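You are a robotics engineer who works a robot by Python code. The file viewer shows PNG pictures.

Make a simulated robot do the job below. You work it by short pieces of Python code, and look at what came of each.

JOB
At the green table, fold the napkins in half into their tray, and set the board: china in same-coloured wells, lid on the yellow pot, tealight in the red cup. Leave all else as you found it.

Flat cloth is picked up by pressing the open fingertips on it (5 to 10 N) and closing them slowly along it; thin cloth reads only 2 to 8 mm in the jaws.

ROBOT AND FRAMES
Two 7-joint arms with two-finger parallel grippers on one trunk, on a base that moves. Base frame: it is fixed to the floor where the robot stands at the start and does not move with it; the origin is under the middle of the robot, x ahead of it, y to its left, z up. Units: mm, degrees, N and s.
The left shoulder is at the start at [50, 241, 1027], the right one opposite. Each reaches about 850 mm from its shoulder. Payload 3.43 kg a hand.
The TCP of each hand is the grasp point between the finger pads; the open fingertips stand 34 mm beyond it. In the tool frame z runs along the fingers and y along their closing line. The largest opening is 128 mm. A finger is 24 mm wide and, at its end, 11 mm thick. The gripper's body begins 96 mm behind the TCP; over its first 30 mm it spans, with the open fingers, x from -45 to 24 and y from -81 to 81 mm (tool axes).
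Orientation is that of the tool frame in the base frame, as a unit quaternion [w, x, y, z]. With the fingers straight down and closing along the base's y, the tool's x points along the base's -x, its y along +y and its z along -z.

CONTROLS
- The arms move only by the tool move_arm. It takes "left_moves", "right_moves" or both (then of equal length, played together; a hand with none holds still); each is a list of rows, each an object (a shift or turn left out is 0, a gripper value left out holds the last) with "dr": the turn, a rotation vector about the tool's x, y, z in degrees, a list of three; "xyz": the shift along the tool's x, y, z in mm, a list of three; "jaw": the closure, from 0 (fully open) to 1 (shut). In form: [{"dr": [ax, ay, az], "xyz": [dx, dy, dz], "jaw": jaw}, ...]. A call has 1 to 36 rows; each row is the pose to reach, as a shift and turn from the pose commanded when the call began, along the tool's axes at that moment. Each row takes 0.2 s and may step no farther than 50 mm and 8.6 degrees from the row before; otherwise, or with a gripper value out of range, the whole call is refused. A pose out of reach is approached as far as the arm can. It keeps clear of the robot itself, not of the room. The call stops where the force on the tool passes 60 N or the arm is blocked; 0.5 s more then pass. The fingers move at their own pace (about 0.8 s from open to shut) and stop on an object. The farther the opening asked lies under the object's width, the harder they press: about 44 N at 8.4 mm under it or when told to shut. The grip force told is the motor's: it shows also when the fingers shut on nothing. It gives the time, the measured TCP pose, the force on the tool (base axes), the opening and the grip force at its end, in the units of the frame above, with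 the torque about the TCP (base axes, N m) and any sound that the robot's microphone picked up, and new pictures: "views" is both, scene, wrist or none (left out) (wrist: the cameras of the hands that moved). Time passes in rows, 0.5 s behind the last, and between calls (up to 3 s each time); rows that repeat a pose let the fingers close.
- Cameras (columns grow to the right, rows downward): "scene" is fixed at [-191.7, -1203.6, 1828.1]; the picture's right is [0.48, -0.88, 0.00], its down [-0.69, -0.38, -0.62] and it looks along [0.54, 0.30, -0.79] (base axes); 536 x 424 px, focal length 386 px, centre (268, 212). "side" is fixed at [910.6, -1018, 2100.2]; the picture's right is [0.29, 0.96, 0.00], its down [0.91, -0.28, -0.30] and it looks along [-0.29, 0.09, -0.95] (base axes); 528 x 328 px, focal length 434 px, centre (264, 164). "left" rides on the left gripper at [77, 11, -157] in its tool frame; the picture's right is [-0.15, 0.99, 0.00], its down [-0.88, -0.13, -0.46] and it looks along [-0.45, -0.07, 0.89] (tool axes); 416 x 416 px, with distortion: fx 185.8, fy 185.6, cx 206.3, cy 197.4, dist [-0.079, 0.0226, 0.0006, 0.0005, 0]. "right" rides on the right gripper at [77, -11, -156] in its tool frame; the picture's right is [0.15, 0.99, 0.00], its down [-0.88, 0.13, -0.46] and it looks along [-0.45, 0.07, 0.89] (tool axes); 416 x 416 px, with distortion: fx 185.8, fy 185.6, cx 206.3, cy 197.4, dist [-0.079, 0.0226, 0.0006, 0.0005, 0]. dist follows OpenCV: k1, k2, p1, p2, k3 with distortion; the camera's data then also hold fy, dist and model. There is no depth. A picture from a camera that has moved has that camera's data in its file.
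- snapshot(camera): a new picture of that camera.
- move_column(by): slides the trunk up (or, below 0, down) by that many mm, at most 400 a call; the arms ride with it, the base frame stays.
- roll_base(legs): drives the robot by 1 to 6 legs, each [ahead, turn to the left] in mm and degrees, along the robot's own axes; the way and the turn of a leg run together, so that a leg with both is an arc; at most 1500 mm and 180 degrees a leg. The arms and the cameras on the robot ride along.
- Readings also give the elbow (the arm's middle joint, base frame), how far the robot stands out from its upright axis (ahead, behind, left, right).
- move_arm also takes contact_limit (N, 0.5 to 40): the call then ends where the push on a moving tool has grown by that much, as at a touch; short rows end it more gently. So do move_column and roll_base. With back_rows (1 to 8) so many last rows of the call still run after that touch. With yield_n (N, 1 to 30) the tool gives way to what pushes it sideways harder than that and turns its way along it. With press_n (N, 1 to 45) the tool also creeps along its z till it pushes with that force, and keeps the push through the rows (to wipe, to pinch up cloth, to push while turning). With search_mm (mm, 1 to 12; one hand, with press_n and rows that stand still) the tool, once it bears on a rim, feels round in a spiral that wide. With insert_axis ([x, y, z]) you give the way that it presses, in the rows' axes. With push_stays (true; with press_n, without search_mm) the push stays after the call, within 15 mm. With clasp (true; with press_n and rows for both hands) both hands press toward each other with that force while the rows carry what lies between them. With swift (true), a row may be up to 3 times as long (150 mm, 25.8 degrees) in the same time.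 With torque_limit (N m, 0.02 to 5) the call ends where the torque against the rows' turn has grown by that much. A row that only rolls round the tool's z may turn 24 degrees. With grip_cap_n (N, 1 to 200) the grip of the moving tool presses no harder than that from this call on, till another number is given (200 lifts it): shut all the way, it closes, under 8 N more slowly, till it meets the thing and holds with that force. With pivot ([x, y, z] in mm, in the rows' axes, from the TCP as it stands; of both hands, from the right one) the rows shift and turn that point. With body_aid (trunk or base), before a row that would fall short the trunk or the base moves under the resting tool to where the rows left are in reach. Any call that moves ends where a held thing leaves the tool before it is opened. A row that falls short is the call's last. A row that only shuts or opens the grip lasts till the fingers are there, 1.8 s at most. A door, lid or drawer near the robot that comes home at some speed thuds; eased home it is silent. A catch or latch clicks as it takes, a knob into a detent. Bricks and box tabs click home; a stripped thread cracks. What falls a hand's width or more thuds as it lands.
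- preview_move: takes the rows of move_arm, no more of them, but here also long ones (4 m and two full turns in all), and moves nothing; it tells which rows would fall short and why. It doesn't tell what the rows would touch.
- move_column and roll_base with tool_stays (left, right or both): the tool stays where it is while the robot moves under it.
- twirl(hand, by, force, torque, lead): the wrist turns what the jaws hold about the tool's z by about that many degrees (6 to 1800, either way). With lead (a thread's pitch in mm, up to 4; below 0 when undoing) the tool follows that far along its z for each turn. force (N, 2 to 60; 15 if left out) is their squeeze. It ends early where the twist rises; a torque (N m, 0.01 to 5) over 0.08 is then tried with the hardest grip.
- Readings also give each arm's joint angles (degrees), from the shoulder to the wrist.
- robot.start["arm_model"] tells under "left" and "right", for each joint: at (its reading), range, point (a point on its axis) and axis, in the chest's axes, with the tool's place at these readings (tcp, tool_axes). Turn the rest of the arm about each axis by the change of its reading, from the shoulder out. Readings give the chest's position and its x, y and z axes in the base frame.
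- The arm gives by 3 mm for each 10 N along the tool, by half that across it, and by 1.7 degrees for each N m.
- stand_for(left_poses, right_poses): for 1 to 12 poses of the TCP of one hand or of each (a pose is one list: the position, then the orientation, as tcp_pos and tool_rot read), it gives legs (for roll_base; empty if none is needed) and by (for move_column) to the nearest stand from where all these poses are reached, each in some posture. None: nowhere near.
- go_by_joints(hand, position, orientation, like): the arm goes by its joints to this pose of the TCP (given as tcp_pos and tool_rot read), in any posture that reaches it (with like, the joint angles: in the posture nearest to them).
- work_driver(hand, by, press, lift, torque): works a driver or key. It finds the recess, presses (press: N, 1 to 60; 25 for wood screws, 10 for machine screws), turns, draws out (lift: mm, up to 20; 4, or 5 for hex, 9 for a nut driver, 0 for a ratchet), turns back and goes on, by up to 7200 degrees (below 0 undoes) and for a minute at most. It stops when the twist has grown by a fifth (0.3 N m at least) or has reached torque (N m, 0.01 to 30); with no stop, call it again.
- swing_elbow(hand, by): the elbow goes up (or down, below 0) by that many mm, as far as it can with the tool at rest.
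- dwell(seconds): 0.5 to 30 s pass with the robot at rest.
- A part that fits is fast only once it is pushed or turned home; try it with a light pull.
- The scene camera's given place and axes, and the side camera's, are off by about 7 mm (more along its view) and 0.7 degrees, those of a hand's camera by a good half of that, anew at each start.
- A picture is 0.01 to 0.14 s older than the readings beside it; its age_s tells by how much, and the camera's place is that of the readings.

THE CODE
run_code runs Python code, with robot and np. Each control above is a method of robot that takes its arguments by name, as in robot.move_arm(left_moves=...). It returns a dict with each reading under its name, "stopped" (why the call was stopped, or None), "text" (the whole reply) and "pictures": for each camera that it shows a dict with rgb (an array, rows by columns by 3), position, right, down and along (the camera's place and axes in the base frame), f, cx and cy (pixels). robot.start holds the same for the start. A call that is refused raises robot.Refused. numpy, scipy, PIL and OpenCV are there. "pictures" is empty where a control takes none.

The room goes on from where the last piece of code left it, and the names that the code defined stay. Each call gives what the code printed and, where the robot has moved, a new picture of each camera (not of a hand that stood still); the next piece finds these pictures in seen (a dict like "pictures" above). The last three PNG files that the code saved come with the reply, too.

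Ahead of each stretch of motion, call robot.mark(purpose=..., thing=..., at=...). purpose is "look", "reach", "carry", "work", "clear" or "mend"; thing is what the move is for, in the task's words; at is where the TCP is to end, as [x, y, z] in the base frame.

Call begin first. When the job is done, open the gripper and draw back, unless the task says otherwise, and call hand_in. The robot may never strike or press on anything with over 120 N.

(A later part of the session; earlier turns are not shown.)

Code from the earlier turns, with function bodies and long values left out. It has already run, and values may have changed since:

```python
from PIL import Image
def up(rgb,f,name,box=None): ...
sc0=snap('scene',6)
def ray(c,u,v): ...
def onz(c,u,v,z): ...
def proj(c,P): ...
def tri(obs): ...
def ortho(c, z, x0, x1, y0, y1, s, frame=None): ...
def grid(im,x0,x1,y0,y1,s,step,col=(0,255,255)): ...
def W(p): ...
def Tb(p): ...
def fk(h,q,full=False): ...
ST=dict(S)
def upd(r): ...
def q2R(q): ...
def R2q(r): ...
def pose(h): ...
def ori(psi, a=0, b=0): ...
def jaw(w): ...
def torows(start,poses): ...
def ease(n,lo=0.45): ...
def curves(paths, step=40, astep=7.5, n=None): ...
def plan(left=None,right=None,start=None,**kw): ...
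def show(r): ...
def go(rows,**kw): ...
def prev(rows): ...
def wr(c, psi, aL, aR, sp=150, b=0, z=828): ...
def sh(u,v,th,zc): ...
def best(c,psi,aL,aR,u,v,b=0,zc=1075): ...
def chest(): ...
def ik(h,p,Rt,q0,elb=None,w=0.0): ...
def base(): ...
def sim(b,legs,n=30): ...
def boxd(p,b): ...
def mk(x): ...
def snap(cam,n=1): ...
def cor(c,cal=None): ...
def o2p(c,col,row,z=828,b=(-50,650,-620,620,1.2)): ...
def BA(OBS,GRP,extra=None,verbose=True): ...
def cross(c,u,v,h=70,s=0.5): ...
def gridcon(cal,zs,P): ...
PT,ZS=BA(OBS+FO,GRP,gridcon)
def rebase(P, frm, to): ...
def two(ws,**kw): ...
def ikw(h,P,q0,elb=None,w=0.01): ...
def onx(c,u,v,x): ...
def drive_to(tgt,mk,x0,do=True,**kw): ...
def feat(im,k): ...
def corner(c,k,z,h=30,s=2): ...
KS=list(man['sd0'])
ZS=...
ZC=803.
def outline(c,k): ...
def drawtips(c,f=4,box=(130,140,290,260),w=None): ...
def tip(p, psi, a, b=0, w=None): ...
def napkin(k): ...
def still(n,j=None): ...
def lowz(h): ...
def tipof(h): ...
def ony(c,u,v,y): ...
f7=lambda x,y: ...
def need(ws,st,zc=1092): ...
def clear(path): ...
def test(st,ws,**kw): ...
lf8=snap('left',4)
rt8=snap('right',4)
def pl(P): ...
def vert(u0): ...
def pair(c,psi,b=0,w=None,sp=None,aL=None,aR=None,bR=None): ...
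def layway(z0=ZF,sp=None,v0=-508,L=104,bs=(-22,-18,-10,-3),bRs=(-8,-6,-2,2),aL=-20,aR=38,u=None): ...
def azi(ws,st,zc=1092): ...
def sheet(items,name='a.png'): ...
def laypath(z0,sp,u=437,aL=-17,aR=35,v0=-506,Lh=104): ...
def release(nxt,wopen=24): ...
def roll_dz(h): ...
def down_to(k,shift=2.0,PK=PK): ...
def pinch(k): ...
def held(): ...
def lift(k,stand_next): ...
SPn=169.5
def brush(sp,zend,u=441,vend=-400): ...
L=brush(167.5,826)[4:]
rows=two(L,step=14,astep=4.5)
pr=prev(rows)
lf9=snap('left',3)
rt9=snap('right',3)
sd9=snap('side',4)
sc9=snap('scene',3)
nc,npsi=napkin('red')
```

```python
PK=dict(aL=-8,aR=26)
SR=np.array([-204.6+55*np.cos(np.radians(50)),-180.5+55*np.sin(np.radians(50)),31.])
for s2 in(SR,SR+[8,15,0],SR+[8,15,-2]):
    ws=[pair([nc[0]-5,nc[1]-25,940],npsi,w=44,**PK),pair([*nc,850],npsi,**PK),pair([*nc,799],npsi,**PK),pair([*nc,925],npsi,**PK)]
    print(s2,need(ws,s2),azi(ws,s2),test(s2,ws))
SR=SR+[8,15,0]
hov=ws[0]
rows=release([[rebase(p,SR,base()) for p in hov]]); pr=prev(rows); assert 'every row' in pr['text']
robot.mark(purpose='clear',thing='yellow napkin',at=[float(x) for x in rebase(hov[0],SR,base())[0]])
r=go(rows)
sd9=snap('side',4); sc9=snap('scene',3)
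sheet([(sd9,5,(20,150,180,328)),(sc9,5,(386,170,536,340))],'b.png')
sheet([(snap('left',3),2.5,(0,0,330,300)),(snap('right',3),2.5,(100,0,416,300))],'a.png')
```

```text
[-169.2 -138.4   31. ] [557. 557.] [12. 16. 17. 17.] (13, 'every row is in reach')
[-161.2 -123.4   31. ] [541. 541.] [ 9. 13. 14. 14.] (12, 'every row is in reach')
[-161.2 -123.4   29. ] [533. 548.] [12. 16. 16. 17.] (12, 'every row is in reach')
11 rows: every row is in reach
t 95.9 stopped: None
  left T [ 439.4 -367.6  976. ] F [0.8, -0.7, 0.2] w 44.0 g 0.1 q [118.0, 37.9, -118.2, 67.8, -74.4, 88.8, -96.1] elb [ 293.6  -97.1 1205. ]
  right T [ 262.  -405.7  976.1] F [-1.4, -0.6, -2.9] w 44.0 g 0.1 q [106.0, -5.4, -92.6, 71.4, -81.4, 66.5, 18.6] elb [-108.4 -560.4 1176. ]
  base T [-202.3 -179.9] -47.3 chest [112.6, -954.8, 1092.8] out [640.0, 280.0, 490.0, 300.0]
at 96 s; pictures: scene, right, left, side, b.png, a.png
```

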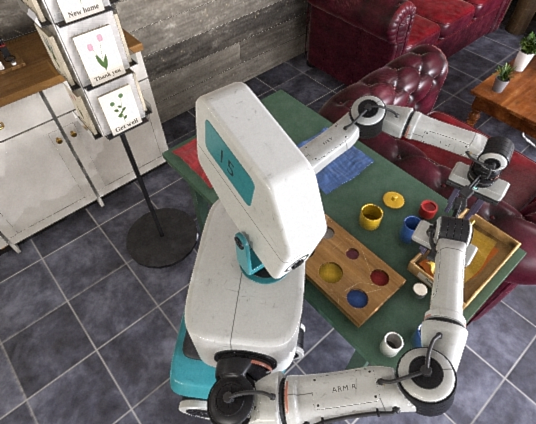

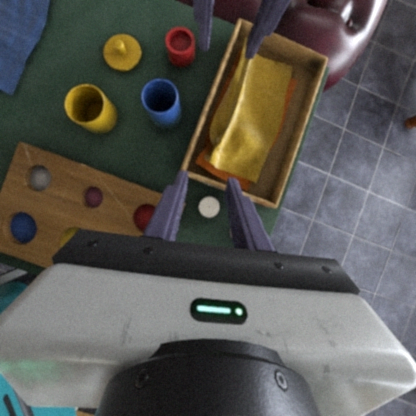

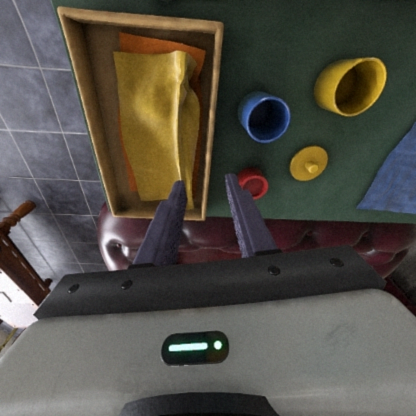

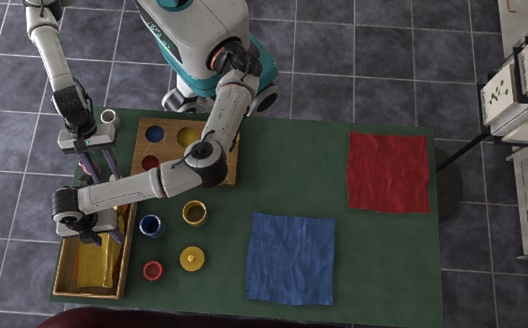

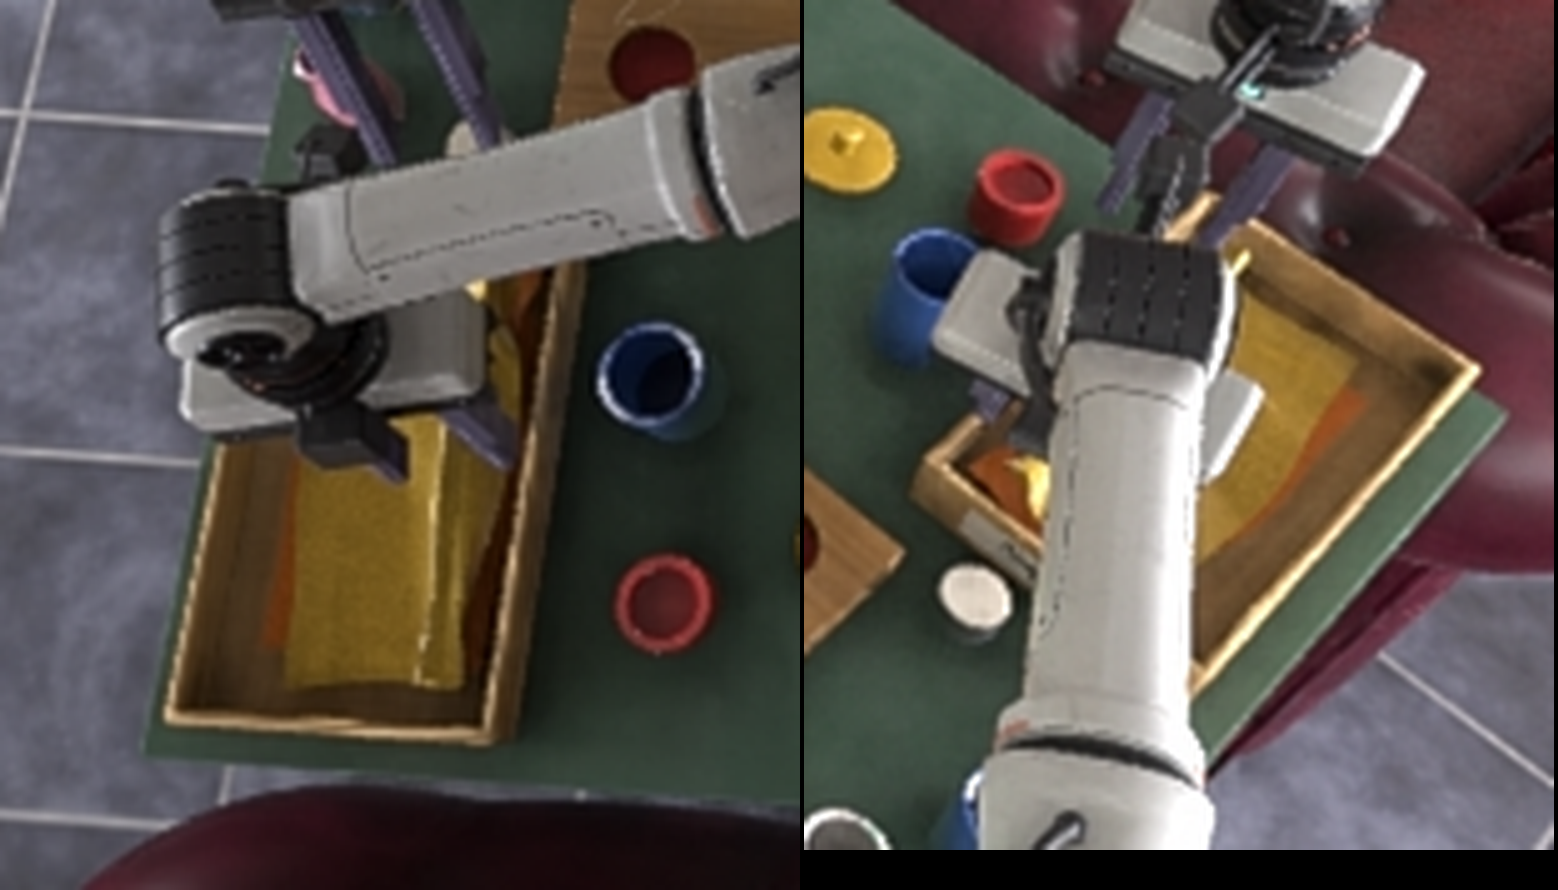

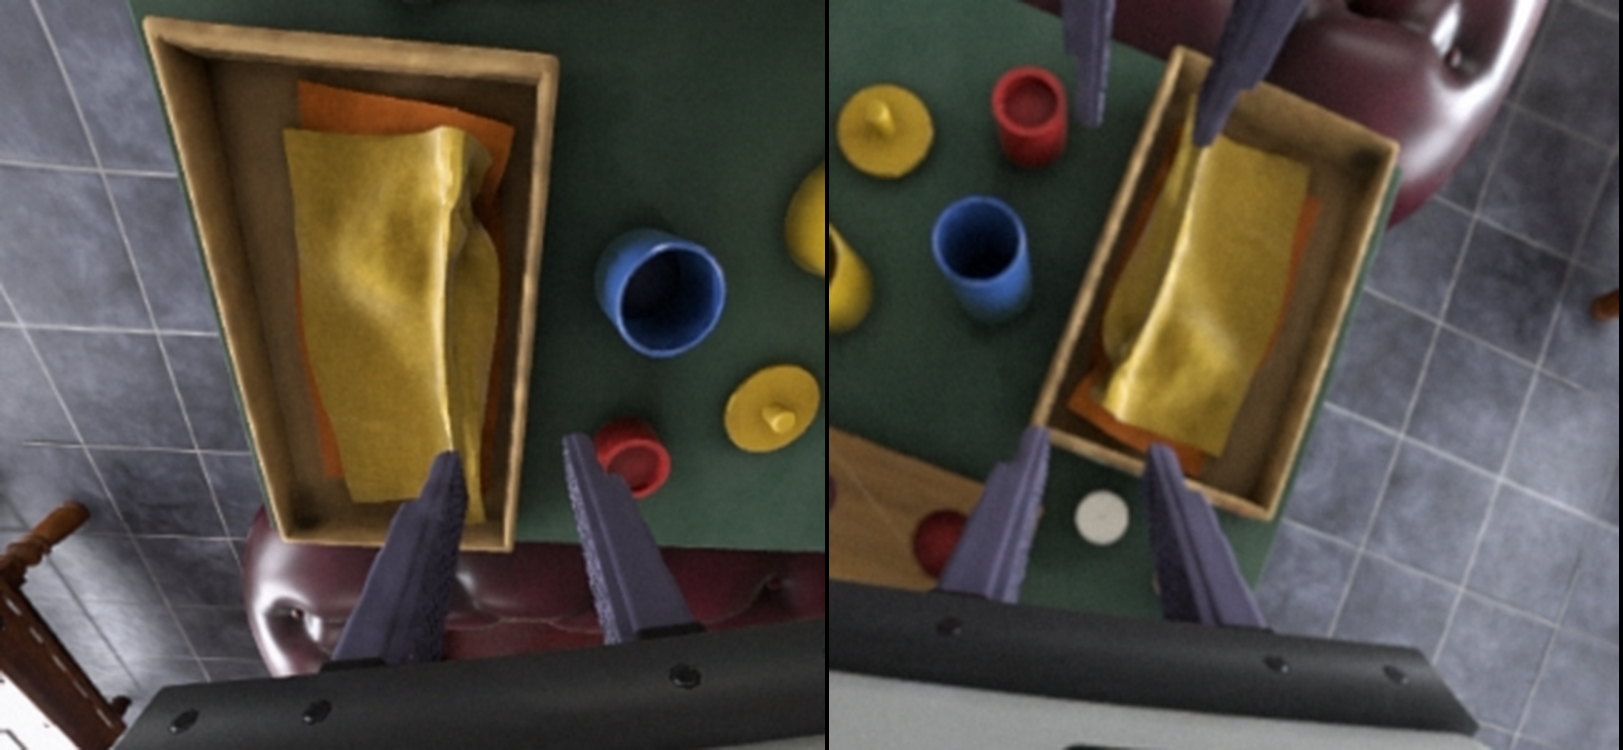

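```python
lfC=snap('left',6); rtC=snap('right',6); sdC=snap('side',6)
for nm,a,b_ in(('ridge near end',(445,130),(1118-828,418)),('near corner',(285,129),(1222-828,456)),('far corner',(353,502),(1310-828,168)),('orange corner',(298,82),(1199-828,474)),('orange fold end',(514,128),(1069-828,406)),('bump',(350,275),(1222-828,352))):
    P,e=tri([(cor(lfC),a[0]/2.5,a[1]/2.5),(cor(rtC),100+b_[0]/2.5,b_[1]/2.5)]); print(nm,Tb(P),e)
b=(280,600,-545,-345,2.6)
Image.fromarray(np.hstack([grid(ortho(cor(c_),818,*b,frame=W),*b,50) for c_ in(sdC,lfC,rtC)])).save('a.png')
sheet([(lfC,5,(100,30,220,220)),(rtC,5,(180,30,330,220))],'b.png')
```

```text
ridge near end [ 318.3 -410.2  831.8] [1.4, 1.4]
near corner [ 322.  -494.2  819. ] [1.3, 1.3]
far corner [ 565.6 -485.9  813.2] [0.1, 0.1]
orange corner [ 302.7 -481.7  824.4] [0.6, 0.6]
orange fold end [ 314.5 -375.4  828.4] [0.7, 0.7]
bump [ 390.2 -464.   832.1] [1.4, 1.4]
at 96 s; pictures: a.png, b.png
```

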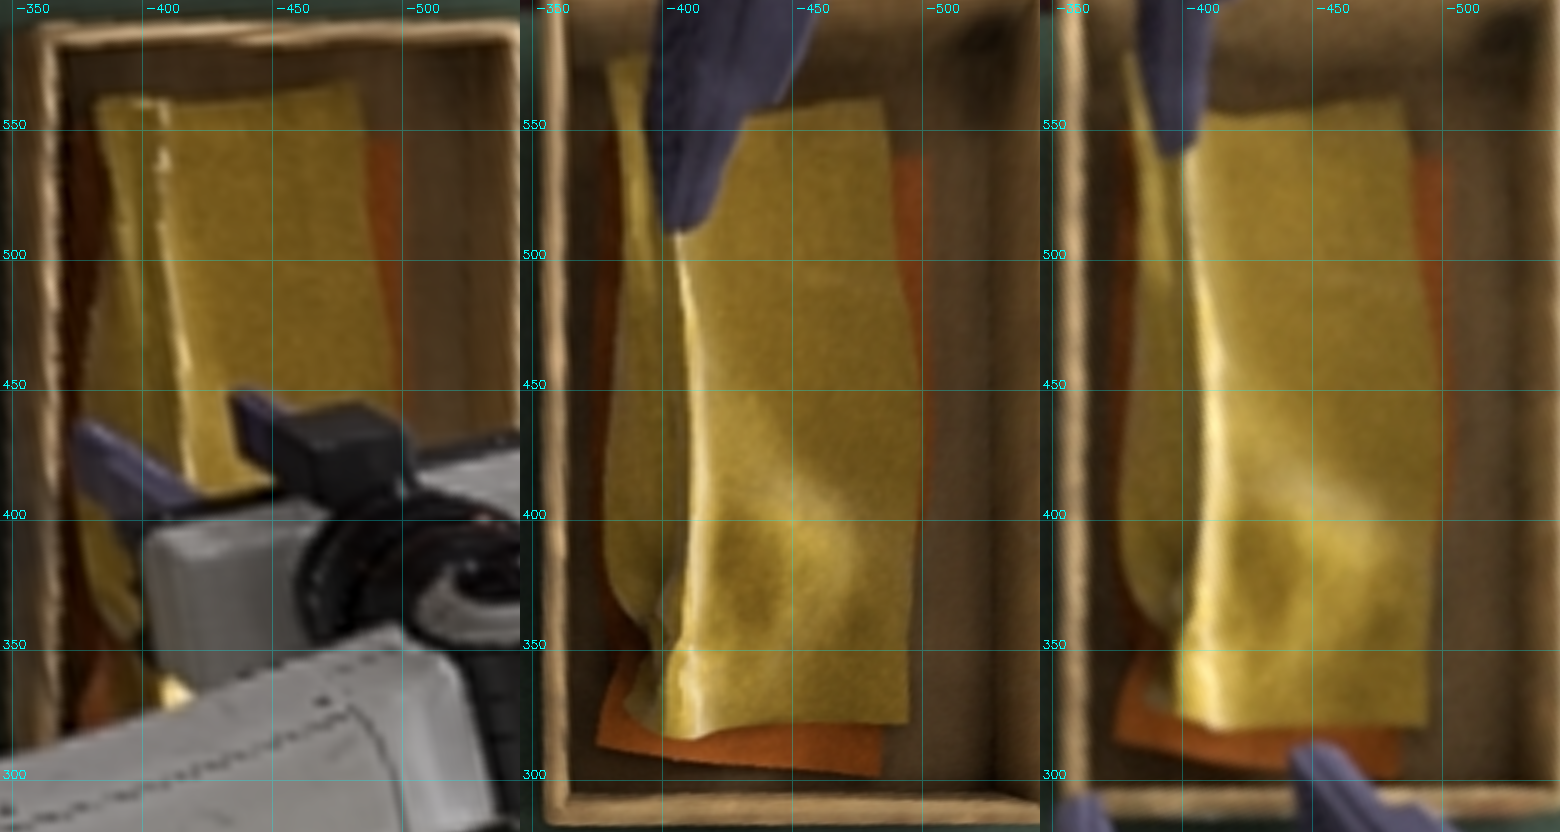

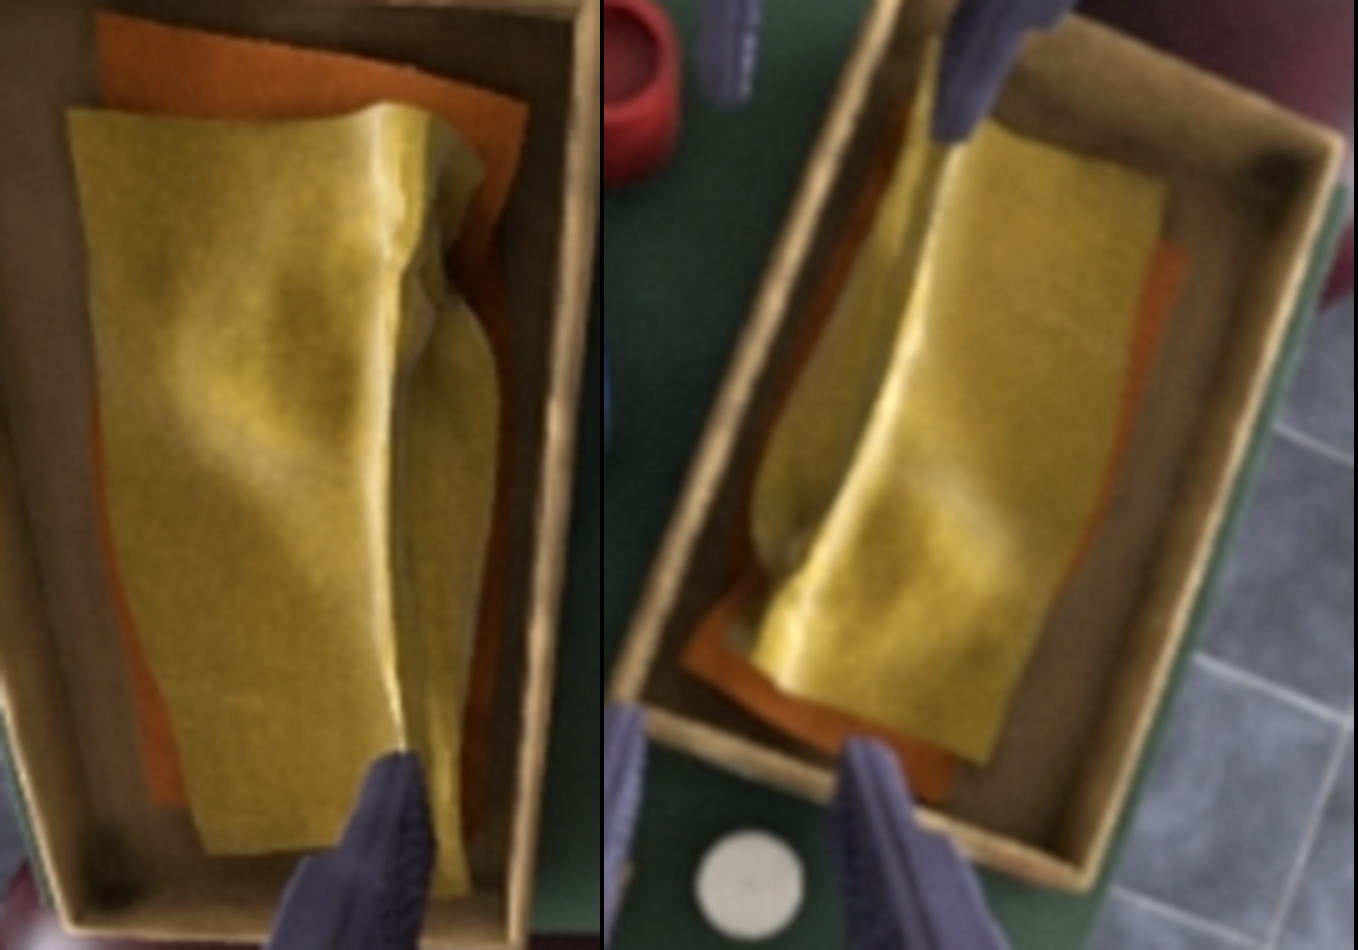

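```python
SR=np.array([-160,-130,31.])
legs,path=drive_to(SR,lambda x:[[0,x[0]],[x[1],x[2]]],[110,68,-35])
robot.mark(purpose='reach',thing='red napkin',at=[float(x) for x in hov[0][0]])
r=upd(robot.roll_base(legs=legs)); show(r)
lfD=snap('left',4); rtD=snap('right',4); sdD=snap('side',6); scD=snap('scene',4)
for k in KS[8:12]:
    for c in(lfD,rtD):
        uv,im=corner(c,k,ZS['tab'])
        if uv is not None: print(k,c['name'],Tb(onz(cor(c),*uv,ZS['tab']))-Tb(PT[k]))
NAME={'yel':'yellow','red':'red','blu':'blue'}
def down_to(k,shift=1.5,w=44):
    nc,npsi=napkin(k); n=np.array([np.sin(np.radians(npsi)),-np.cos(np.radians(npsi))]); c=nc+n*shift
    ws=[pair([c[0],c[1],850],npsi,w=w,**PK),pair([*c,807],npsi,w=w,**PK)]; end=[pair([*c,z],npsi,w=w,**PK) for z in(803,800.5,798.8,798.8,798.8)]
    cs=curves([[(*pose(h),None)]+[x[i] for x in ws] for i,h in enumerate(('left','right'))],step=28)
    rows={h+'_moves':torows(pose(h),cs[i]+[x[i] for x in end]) for i,h in enumerate(('left','right'))}
    pr=prev(rows); assert 'every row' in pr['text']
    robot.mark(purpose='reach',thing=NAME[k]+' napkin',at=[float(x) for x in end[-1][0][0]])
    r=go(rows); print('low',lowz('left'),lowz('right'),'far-near dz',roll_dz('left'),roll_dz('right'),tipof('left'),tipof('right'))
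assert r['stopped'] is None
down_to('red')
b=(280,600,-545,-345,2.6)
Image.fromarray(np.hstack([grid(ortho(cor(c_),818,*b,frame=W),*b,50) for c_ in(sdD,scD)])).save('a.png')
```

```text
[[0.0, 115.8], [66.6, -37.5]] [-160. -130.   31.] {'rack': 88, 'torso': 0, 'knee': 35, 'pelvis': 46, 'torso_u': 11, 'rear_u': -502}
t 103.3 stopped: stopped in leg 2: the robot was blocked (the scanner: something stands in the base's way); the commanded pose is now the measured one
  left T [-297.7  488.3  975.6] F [0.1, -0.5, 0.4] w 44.0 g 0.0 q [118.0, 38.2, -118.0, 68.0, -74.5, 88.8, -96.1] elb [-483.   242.9 1204. ]
  right T [-188.3  343.5  976.2] F [2.5, -1.6, -1.1] w 44.0 g 0.0 q [105.9, -5.4, -92.5, 71.3, -81.4, 66.5, 18.5] elb [ 106.8   71.7 1176. ]
  base T [-202.8 -172.1] 67.6 chest [114.1, -953.1, 1092.8] out [640.0, 280.0, 490.0, 300.0]
redNL right [-1.   1.2 -0.6]
Traceback (most recent call last):
  File "code51", line 20, in <module>
    assert r['stopped'] is None
           ^^^^^^^^^^^^^^^^^^^^
AssertionError
at 103 s; pictures: scene, right, left, side
```

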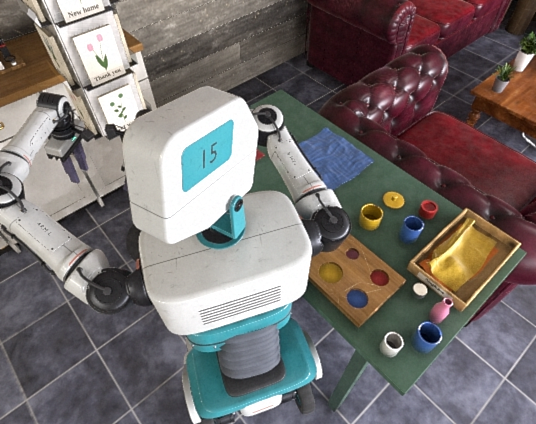

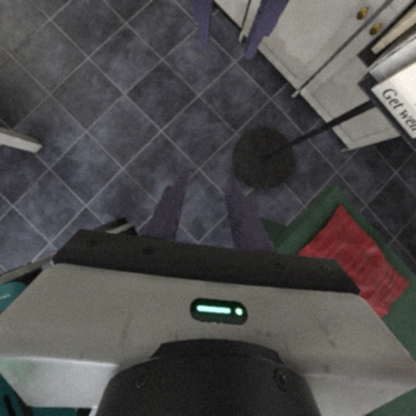

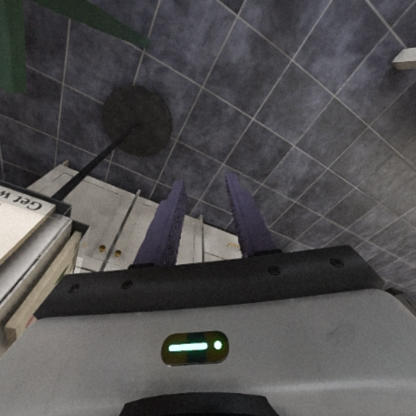

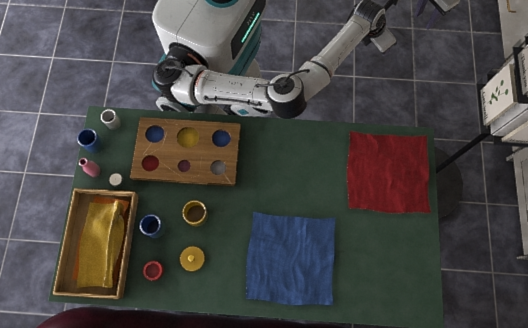

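```python
ncb,pb=napkin('blu'); ncr,pr_=napkin('red'); print(ncb,pb)
for uv in((-153,-163),(-150,-150)):
  for pk in(dict(aL=-8,aR=26),dict(aL=-12,aR=30)):
    for th in(5,8,11):
        s2=np.r_[uv,th]; ws=[pair([*ncb,850],pb,**pk),pair([*ncb,799],pb,**pk),pair([ncb[0]-5,ncb[1],925],pb,**pk)]
        print('blue',uv,pk,th,need(ws,s2),azi(ws,s2))
    for th in(30,33,36):
        s2=np.r_[uv,th]; ws=[pair([*ncr,850],pr_,**pk),pair([*ncr,799],pr_,**pk),pair([*ncr,925],pr_,**pk)]
        print('red',uv,pk,th,need(ws,s2),azi(ws,s2))
  for th in(-42,-45,-48):
    L=brush(168,830); s2=np.r_[uv,th]; print('tray',uv,th,need(L,s2),azi(L,s2))
```

```text
[443.2 122.3] 89.7600233958393
blue (-153, -163) {'aL': -8, 'aR': 26} 5 [579. 615.] [26. 26. 26.]
blue (-153, -163) {'aL': -8, 'aR': 26} 8 [591. 602.] [13. 14. 14.]
blue (-153, -163) {'aL': -8, 'aR': 26} 11 [603. 590.] [5. 5. 5.]
red (-153, -163) {'aL': -8, 'aR': 26} 30 [558. 580.] [25. 25. 26.]
red (-153, -163) {'aL': -8, 'aR': 26} 33 [569. 569.] [20. 20. 21.]
red (-153, -163) {'aL': -8, 'aR': 26} 36 [581. 558.] [15. 15. 16.]
blue (-153, -163) {'aL': -12, 'aR': 30} 5 [576. 607.] [17. 18. 17.]
blue (-153, -163) {'aL': -12, 'aR': 30} 8 [588. 594.] [8. 9. 8.]
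blue (-153, -163) {'aL': -12, 'aR': 30} 11 [600. 582.] [1. 1. 1.]
red (-153, -163) {'aL': -12, 'aR': 30} 30 [545. 563.] [21. 21. 21.]
red (-153, -163) {'aL': -12, 'aR': 30} 33 [556. 552.] [16. 16. 16.]
red (-153, -163) {'aL': -12, 'aR': 30} 36 [568. 541.] [11. 11. 12.]
tray (-153, -163) -42 [584. 494.] [-6. -7. -6. -4. -3. -1.  1.]
tray (-153, -163) -45 [572. 506.] [-2. -2. -1.  0.  1.  3.  5.]
tray (-153, -163) -48 [559. 518.] [3. 2. 3. 5. 6. 7. 9.]
blue (-150, -150) {'aL': -8, 'aR': 26} 5 [574. 606.] [17. 18. 17.]
blue (-150, -150) {'aL': -8, 'aR': 26} 8 [586. 593.] [8. 9. 8.]
blue (-150, -150) {'aL': -8, 'aR': 26} 11 [599. 580.] [1. 1. 2.]
red (-150, -150) {'aL': -8, 'aR': 26} 30 [547. 567.] [22. 22. 22.]
red (-150, -150) {'aL': -8, 'aR': 26} 33 [558. 556.] [17. 17. 18.]
red (-150, -150) {'aL': -8, 'aR': 26} 36 [570. 545.] [12. 12. 13.]
blue (-150, -150) {'aL': -12, 'aR': 30} 5 [571. 598.] [11. 12. 11.]
blue (-150, -150) {'aL': -12, 'aR': 30} 8 [584. 585.] [4. 4. 4.]
blue (-150, -150) {'aL': -12, 'aR': 30} 11 [596. 573.] [-3. -2. -3.]
red (-150, -150) {'aL': -12, 'aR': 30} 30 [534. 550.] [18. 18. 18.]
red (-150, -150) {'aL': -12, 'aR': 30} 33 [546. 539.] [13. 13. 14.]
red (-150, -150) {'aL': -12, 'aR': 30} 36 [558. 528.] [9. 9. 9.]
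tray (-150, -150) -42 [592. 494.] [-8. -8. -7. -6. -5. -3. -1.]
tray (-150, -150) -45 [579. 506.] [-3. -4. -3. -1. -0.  1.  3.]
tray (-150, -150) -48 [567. 518.] [1. 1. 2. 3. 4. 5. 7.]
at 103 s; pictures: none, as the robot has not moved
```

```python
SB=np.array([-149,-145,9.])
legs,path=drive_to(SB,lambda x:[[0,x[0]],[x[1],x[2]]],[-25,62,-32])
robot.mark(purpose='reach',thing='blue napkin',at=[float(x) for x in pair([*ncb,900],pb,**PK)[0][0]])
r=upd(robot.roll_base(legs=legs)); show(r)
PK=dict(aL=-10,aR=28)
ws=[pair([*ncb,850],pb,**PK),pair([*ncb,799],pb,**PK),pair([ncb[0]-5,ncb[1],925],pb,**PK)]
print(need(ws,base()),azi(ws,base()),test(base(),ws))
```

```text
[[0.0, -23.1], [61.2, -35.5]] [-149. -145.    9.] {'rack': 101, 'torso': 0, 'knee': 41, 'pelvis': 47, 'torso_u': 6, 'rear_u': -503}
t 106.8 stopped: None
  left T [353.4 297.2 975.6] F [0.4, -1.2, 0.3] w 44.0 g 0.0 q [117.9, 38.2, -117.9, 68.1, -74.6, 88.8, -96.1] elb [  46.6  318.3 1204. ]
  right T [292.1 126.1 976.6] F [-0.7, -1.6, -2.4] w 44.0 g 0.0 q [106.0, -5.4, -92.5, 71.4, -81.4, 66.6, 18.6] elb [ 226.5 -270.1 1176. ]
  base T [-148.1 -147.3] 10.9 chest [173.9, -945.4, 1092.8] out [640.0, 280.0, 490.0, 300.0]
[595. 574.] [-2. -1. -1.] (12, 'every row is in reach')
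at 107 s; pictures: scene, right, left, side
```

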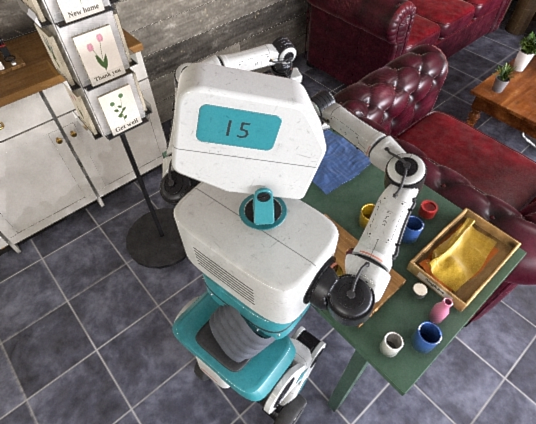

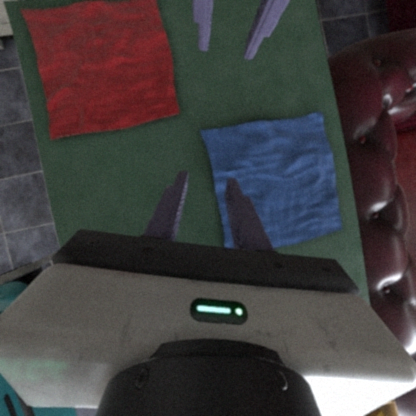

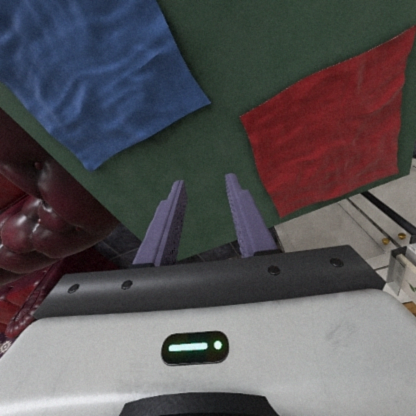

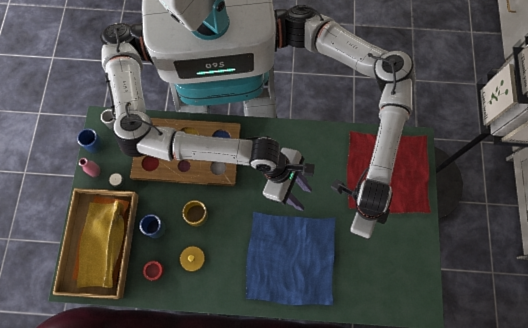

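```python
NAME={'yel':'yellow','red':'red','blu':'blue'}
def down_to(k,shift=1.5,w=44):
    nc,npsi=napkin(k); n=np.array([np.sin(np.radians(npsi)),-np.cos(np.radians(npsi))]); c=nc+n*shift
    ws=[pair([c[0],c[1],850],npsi,w=w,**PK),pair([*c,807],npsi,w=w,**PK)]; end=[pair([*c,z],npsi,w=w,**PK) for z in(803,800.5,798.8,798.8,798.8)]
    cs=curves([[(*pose(h),None)]+[x[i] for x in ws] for i,h in enumerate(('left','right'))],step=28)
    rows={h+'_moves':torows(pose(h),cs[i]+[x[i] for x in end]) for i,h in enumerate(('left','right'))}
    pr=prev(rows); assert 'every row' in pr['text']
    robot.mark(purpose='reach',thing=NAME[k]+' napkin',at=[float(x) for x in end[-1][0][0]])
    r=go(rows); print('low',lowz('left'),lowz('right'),'far-near dz',roll_dz('left'),roll_dz('right'),tipof('left'),tipof('right'))
down_to('blu')
```

```text
18 rows: every row is in reach
t 110.4 stopped: None
  left T [444.9 201.1 835.8] F [0.9, -0.8, 2.5] w 44.0 g 0.0 q [95.4, 10.3, -117.4, 34.8, -74.9, 81.8, -78.3] elb [ 149.9  194.9 1113. ]
  right T [444.4  21.4 836.6] F [-0.4, -3.3, 0.8] w 44.0 g 0.0 q [84.5, 4.0, -89.1, 46.4, -76.2, 64.7, -41.2] elb [ 249.6 -317.  1064. ]
  base T [-148.  -147.2] 10.9 chest [173.4, -945.3, 1092.9] out [710.0, 280.0, 350.0, 310.0]
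low 800.1928293296891 800.9056187509129 far-near dz -0.1 -0.1 [444.9 207.  802.3] [444.4  37.4 806.6]
at 110 s; pictures: scene, right, left, side
```

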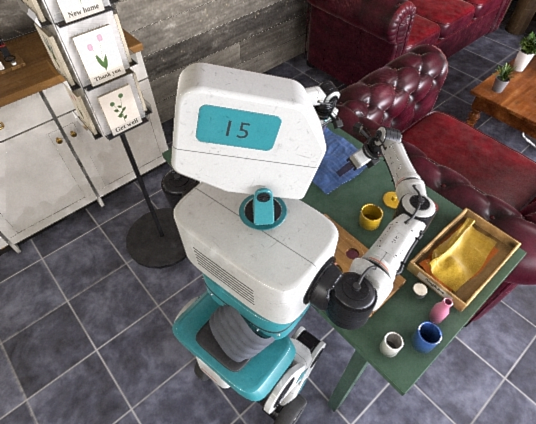

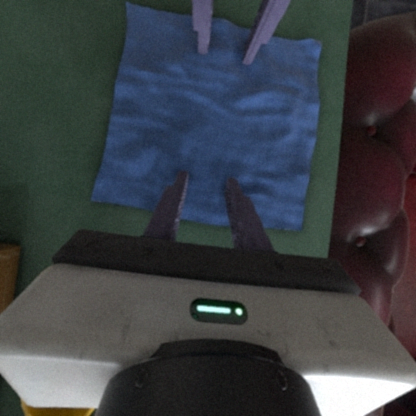

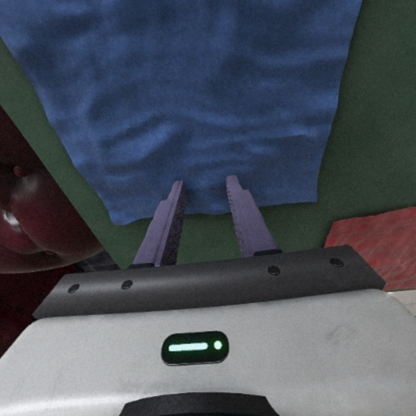

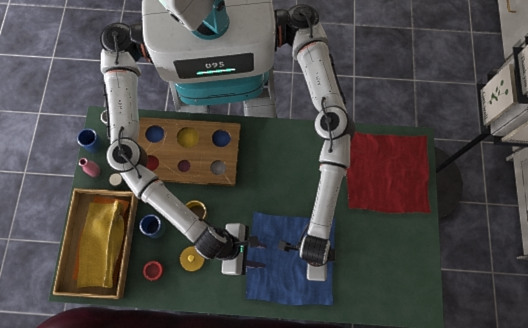

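```python
def pinch(k,dzs,ws=(44,44,39,34,29,24,19,13,6,0,0)):
    robot.mark(purpose='work',thing=NAME[k]+' napkin',at=[float(x) for x in ST['left_tcp_pos']])
    rows={}
    for h,dz in zip(('left','right'),dzs):
        d=[float(x) for x in pose(h)[1].inv().apply([0,0,-dz])]
        rows[h+'_moves']=[{'xyz':d,'jaw':jaw(w)} for w in ws]
    r=go(rows); print('low',lowz('left'),lowz('right'),'far-near dz',roll_dz('left'),roll_dz('right'),tipof('left'),tipof('right'))
    nc,npsi=napkin(k); b=(nc[0]-160,nc[0]+160,nc[1]-160,nc[1]+160,2.2); cs=[snap(c_,3) for c_ in('left','right')]
    Image.fromarray(np.hstack([grid(ortho(cor(c_),ZC,*b,frame=W),*b,50) for c_ in cs])).save('a.png')
    sheet([(cs[0],3,(80,0,330,280)),(cs[1],3,(90,0,340,280))],'b.png')
pinch('blu',(2.6,2.3))
```

```text
t 114.7 stopped: None
  left T [445.  201.  835.7] F [-1.5, 0.3, 6.9] w 1.9 g 38.4 q [95.3, 10.3, -117.3, 34.7, -74.9, 81.7, -78.7] elb [ 149.9  194.9 1112. ]
  right T [444.   22.2 836.5] F [-1.6, -1.9, 3.9] w 1.6 g 44.3 q [84.3, 3.8, -88.8, 45.9, -76.0, 64.7, -41.7] elb [ 249.2 -316.  1063. ]
  base T [-148.  -147.2] 10.9 chest [172.8, -945.2, 1092.8] out [710.0, 280.0, 350.0, 300.0]
low 800.1412242239983 800.8656655877412 far-near dz -0.03 -0.21 [445.  206.9 802.2] [443.9  38.4 806.6]
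at 115 s; pictures: scene, right, left, side, a.png, b.png
```

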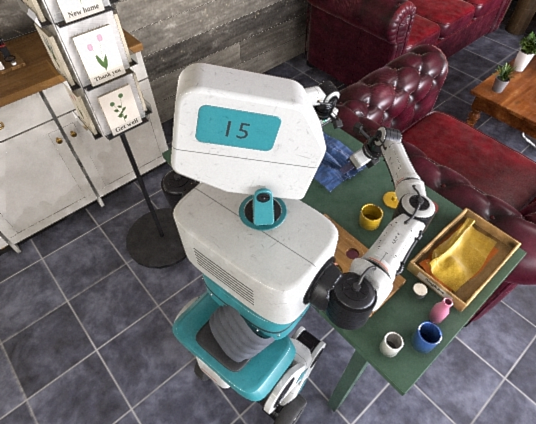

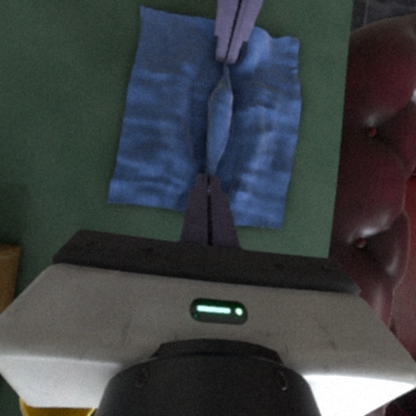

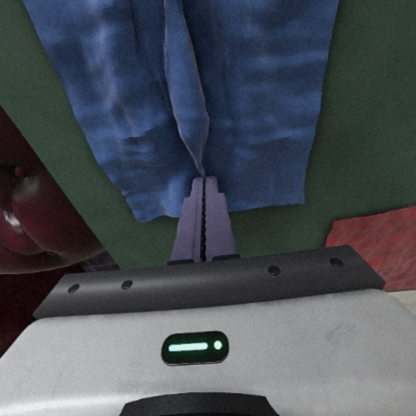

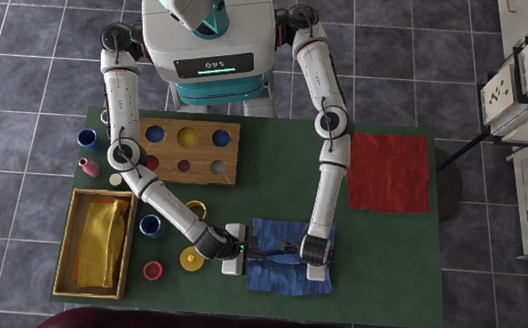

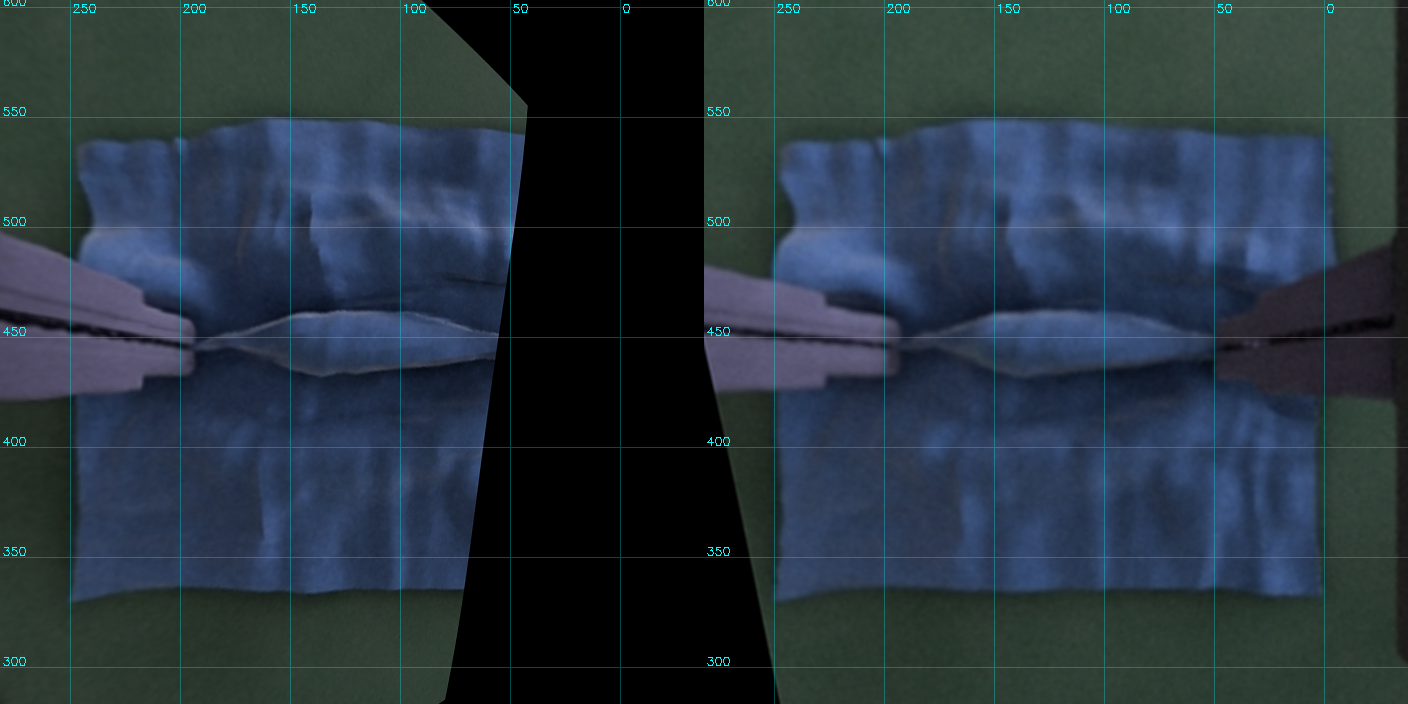

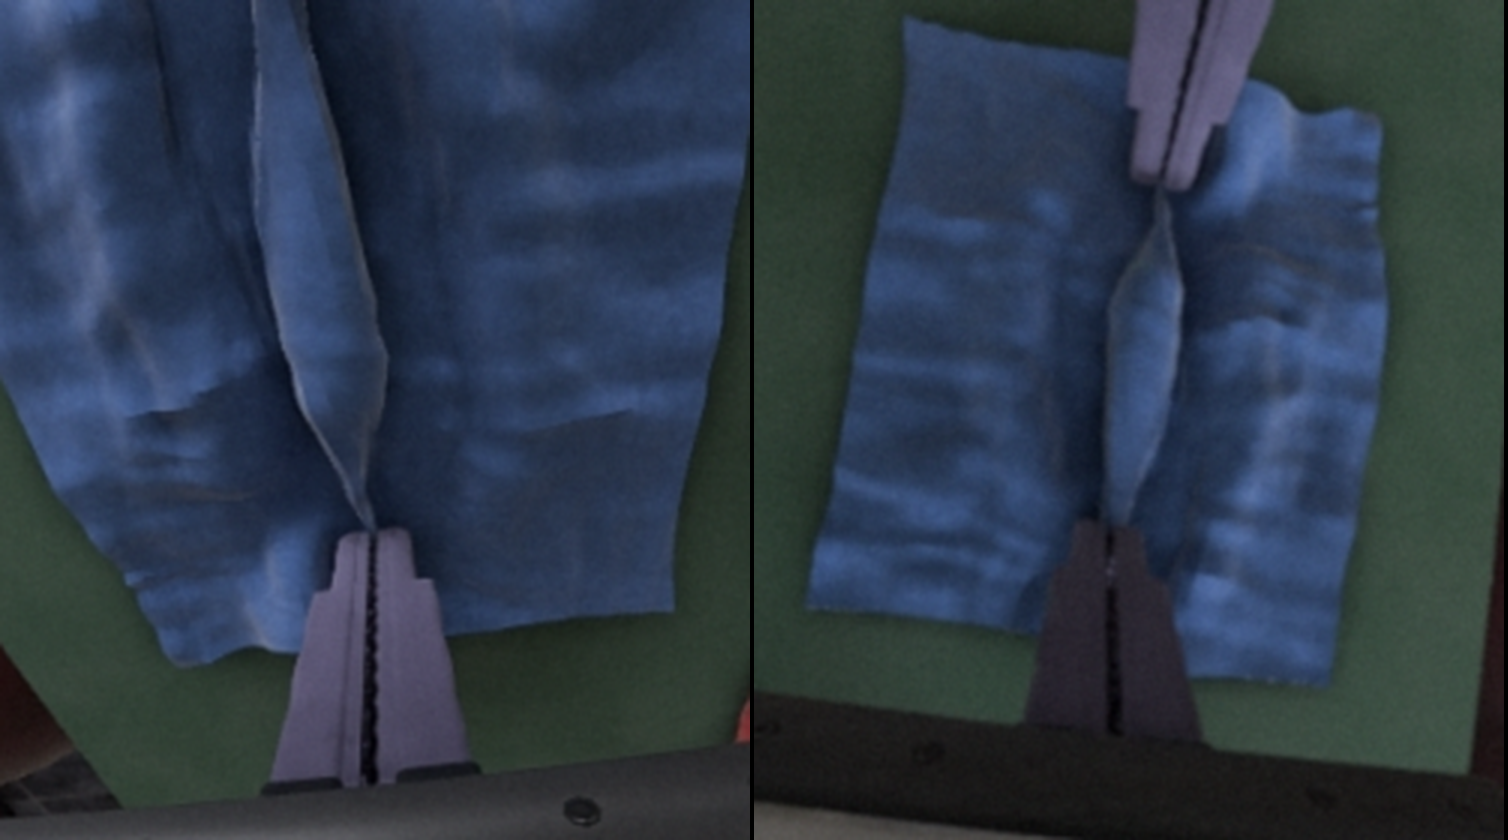

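```python
TL=dict(aL=-13,aR=31)
def brush(sp,zend,u=440,vend=-396):
    cs=[[-568,948,-28,-20],[-574,918,-30,-22],[-550,905,-29,-21],[-505,899,-25,-16],[-462,881,-19,-11],[-426,856,-12,-7],[vend,zend,-6,-5]]
    return [pair([u,v,z],0,b=b,bR=br,sp=sp,**TL) for v,z,b,br in cs]
STR=np.r_[base()[:2],-48.]
def lift(k):
    cc,ps,sp=held(); ov=pair([432,-545,1004],0,b=-24,bR=-16,sp=sp,**TL)
    print(need([ov]+brush(sp,832),STR),azi([ov]+brush(sp,832),STR))
    ws=[pair([cc[0],cc[1],815],ps,sp=sp,**PK),pair([cc[0],cc[1],870],ps,sp=sp,**PK),pair([cc[0]-3,cc[1],925],ps,sp=sp,**PK),[rebase(p,STR,base()) for p in ov]]
    rows=two(ws,step=22,astep=5); pr=prev(rows); assert 'every row' in pr['text']
    robot.mark(purpose='work',thing=NAME[k]+' napkin',at=[float(x) for x in ws[-1][0][0]])
    r=go(rows); return ov,sp
ov,SPn=lift('blu')
sheet([(snap('left',3),3,(80,0,330,280)),(snap('right',3),3,(90,0,340,280))],'a.png')
```

```text
[591. 539.] [ 4.  3.  3.  4.  6.  8.  9. 11.]
14 rows: every row is in reach
t 118.1 stopped: None
  left T [ 519.8  216.1 1032.7] F [2.0, -0.8, 0.5] w 1.9 g 38.3 q [110.5, 19.4, -107.7, 39.0, -72.8, 71.4, -110.7] elb [ 116.   236.6 1192. ]
  right T [ 432.7   62.  1034.2] F [0.2, -0.9, -4.0] w 1.6 g 43.7 q [111.7, -0.8, -97.3, 64.1, -91.4, 67.5, 15.7] elb [ 224.4 -295.5 1205. ]
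  base T [-148.  -147.2] 10.9 chest [174.0, -945.3, 1092.6] out [760.0, 280.0, 390.0, 290.0]
at 119 s; pictures: scene, right, left, side, a.png
```

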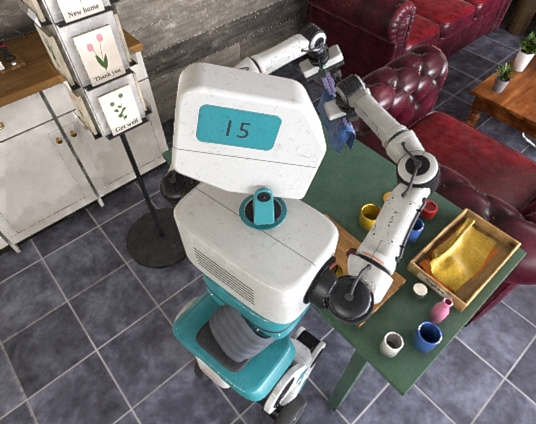

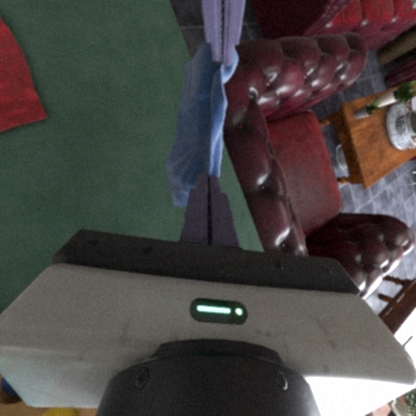

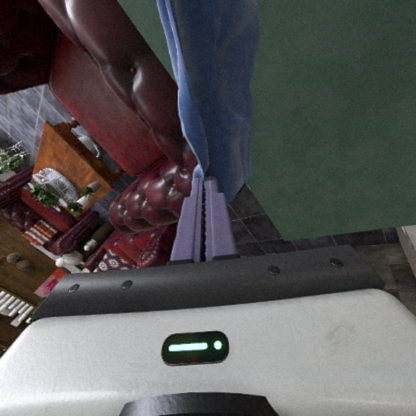

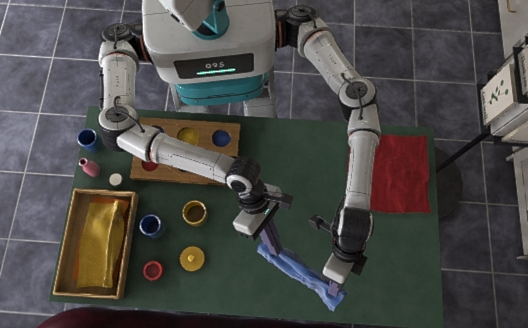

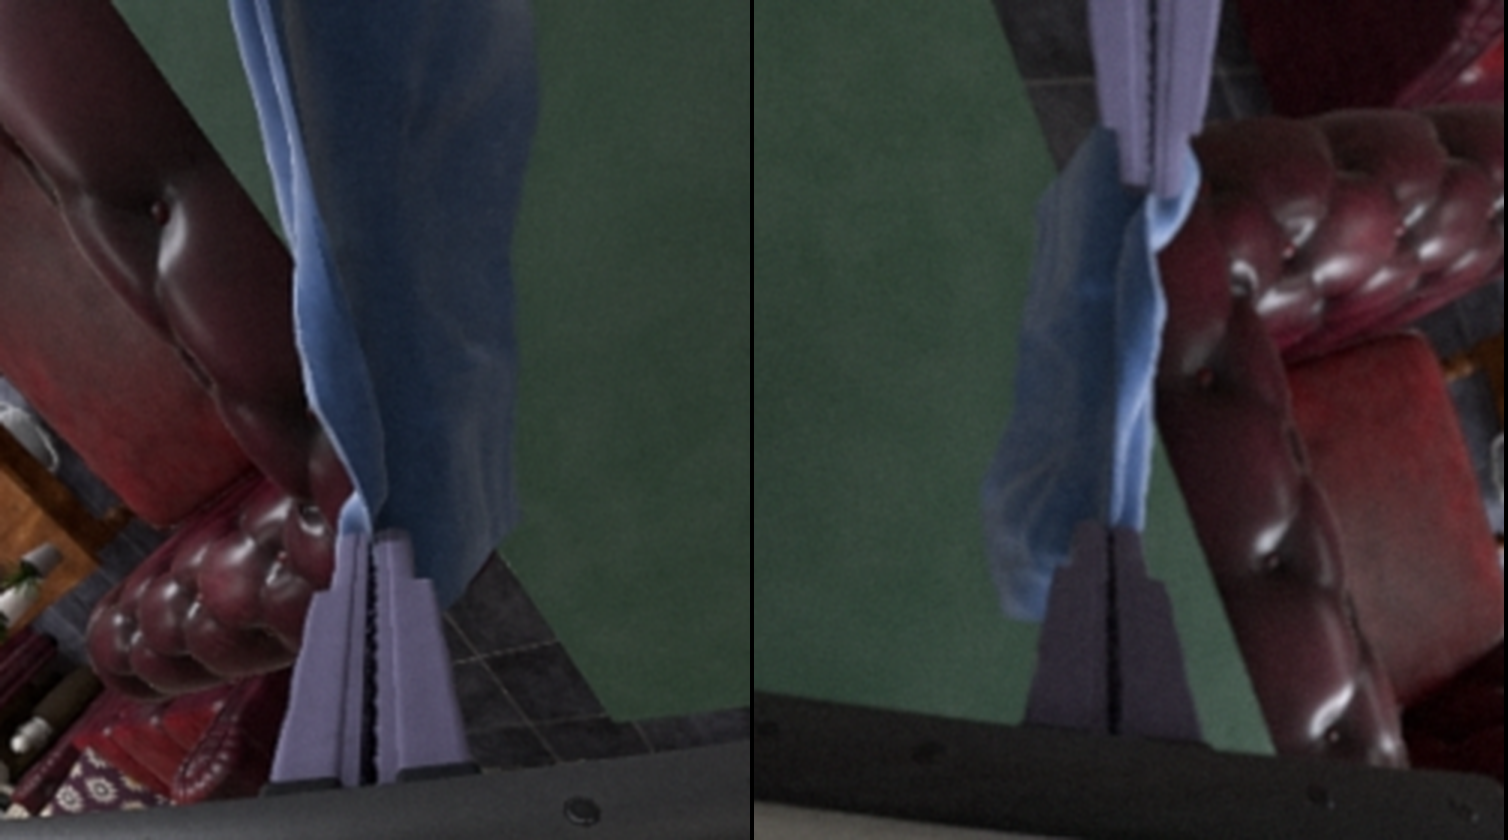

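```python
l_,r_=snap('left',2),snap('right',2)
for a,b_ in(((160,210),(451,378)),((313,515),(490,275))):
    P,e=tri([(cor(l_),80+a[0]/3,a[1]/3),(cor(r_),90+b_[0]/3,b_[1]/3)]); print(Tb(P),e)
P,e=tri([(cor(lf8),100+731/4,822/4),(cor(rt8),582/4,76/4)]); print('button',Tb(P),e)
P,e=tri([(cor(lf8),100+731/4,822/4),(cor(sc0),1478/3,652/3)]); print('button',Tb(P),e)
P,e=tri([(cor(lf8),100+1040/4,808/4),(cor(sc0),1331/3,556/3)]); print('button',Tb(P),e)
legs=[[0,round(float(-47-base()[2]),1)]]; print(legs,clear(sim(base(),legs)))
```

```text
[ 477.4  113.7 1058.7] [2.0, 2.0]
[762.6 249.8 785.4] [4.0, 4.0]
button [ 710.6 -423.2  750. ] [2.6, 2.6]
button [ 699.1 -423.6  760.2] [2.4, 2.4]
button [ 726.4 -220.5  731.5] [1.5, 1.5]
[[0, -57.9]] {'rack': 394, 'torso': 0, 'knee': 35, 'pelvis': 24, 'torso_u': 28, 'rear_u': -448}
at 119 s; pictures: none, as the robot has not moved
```

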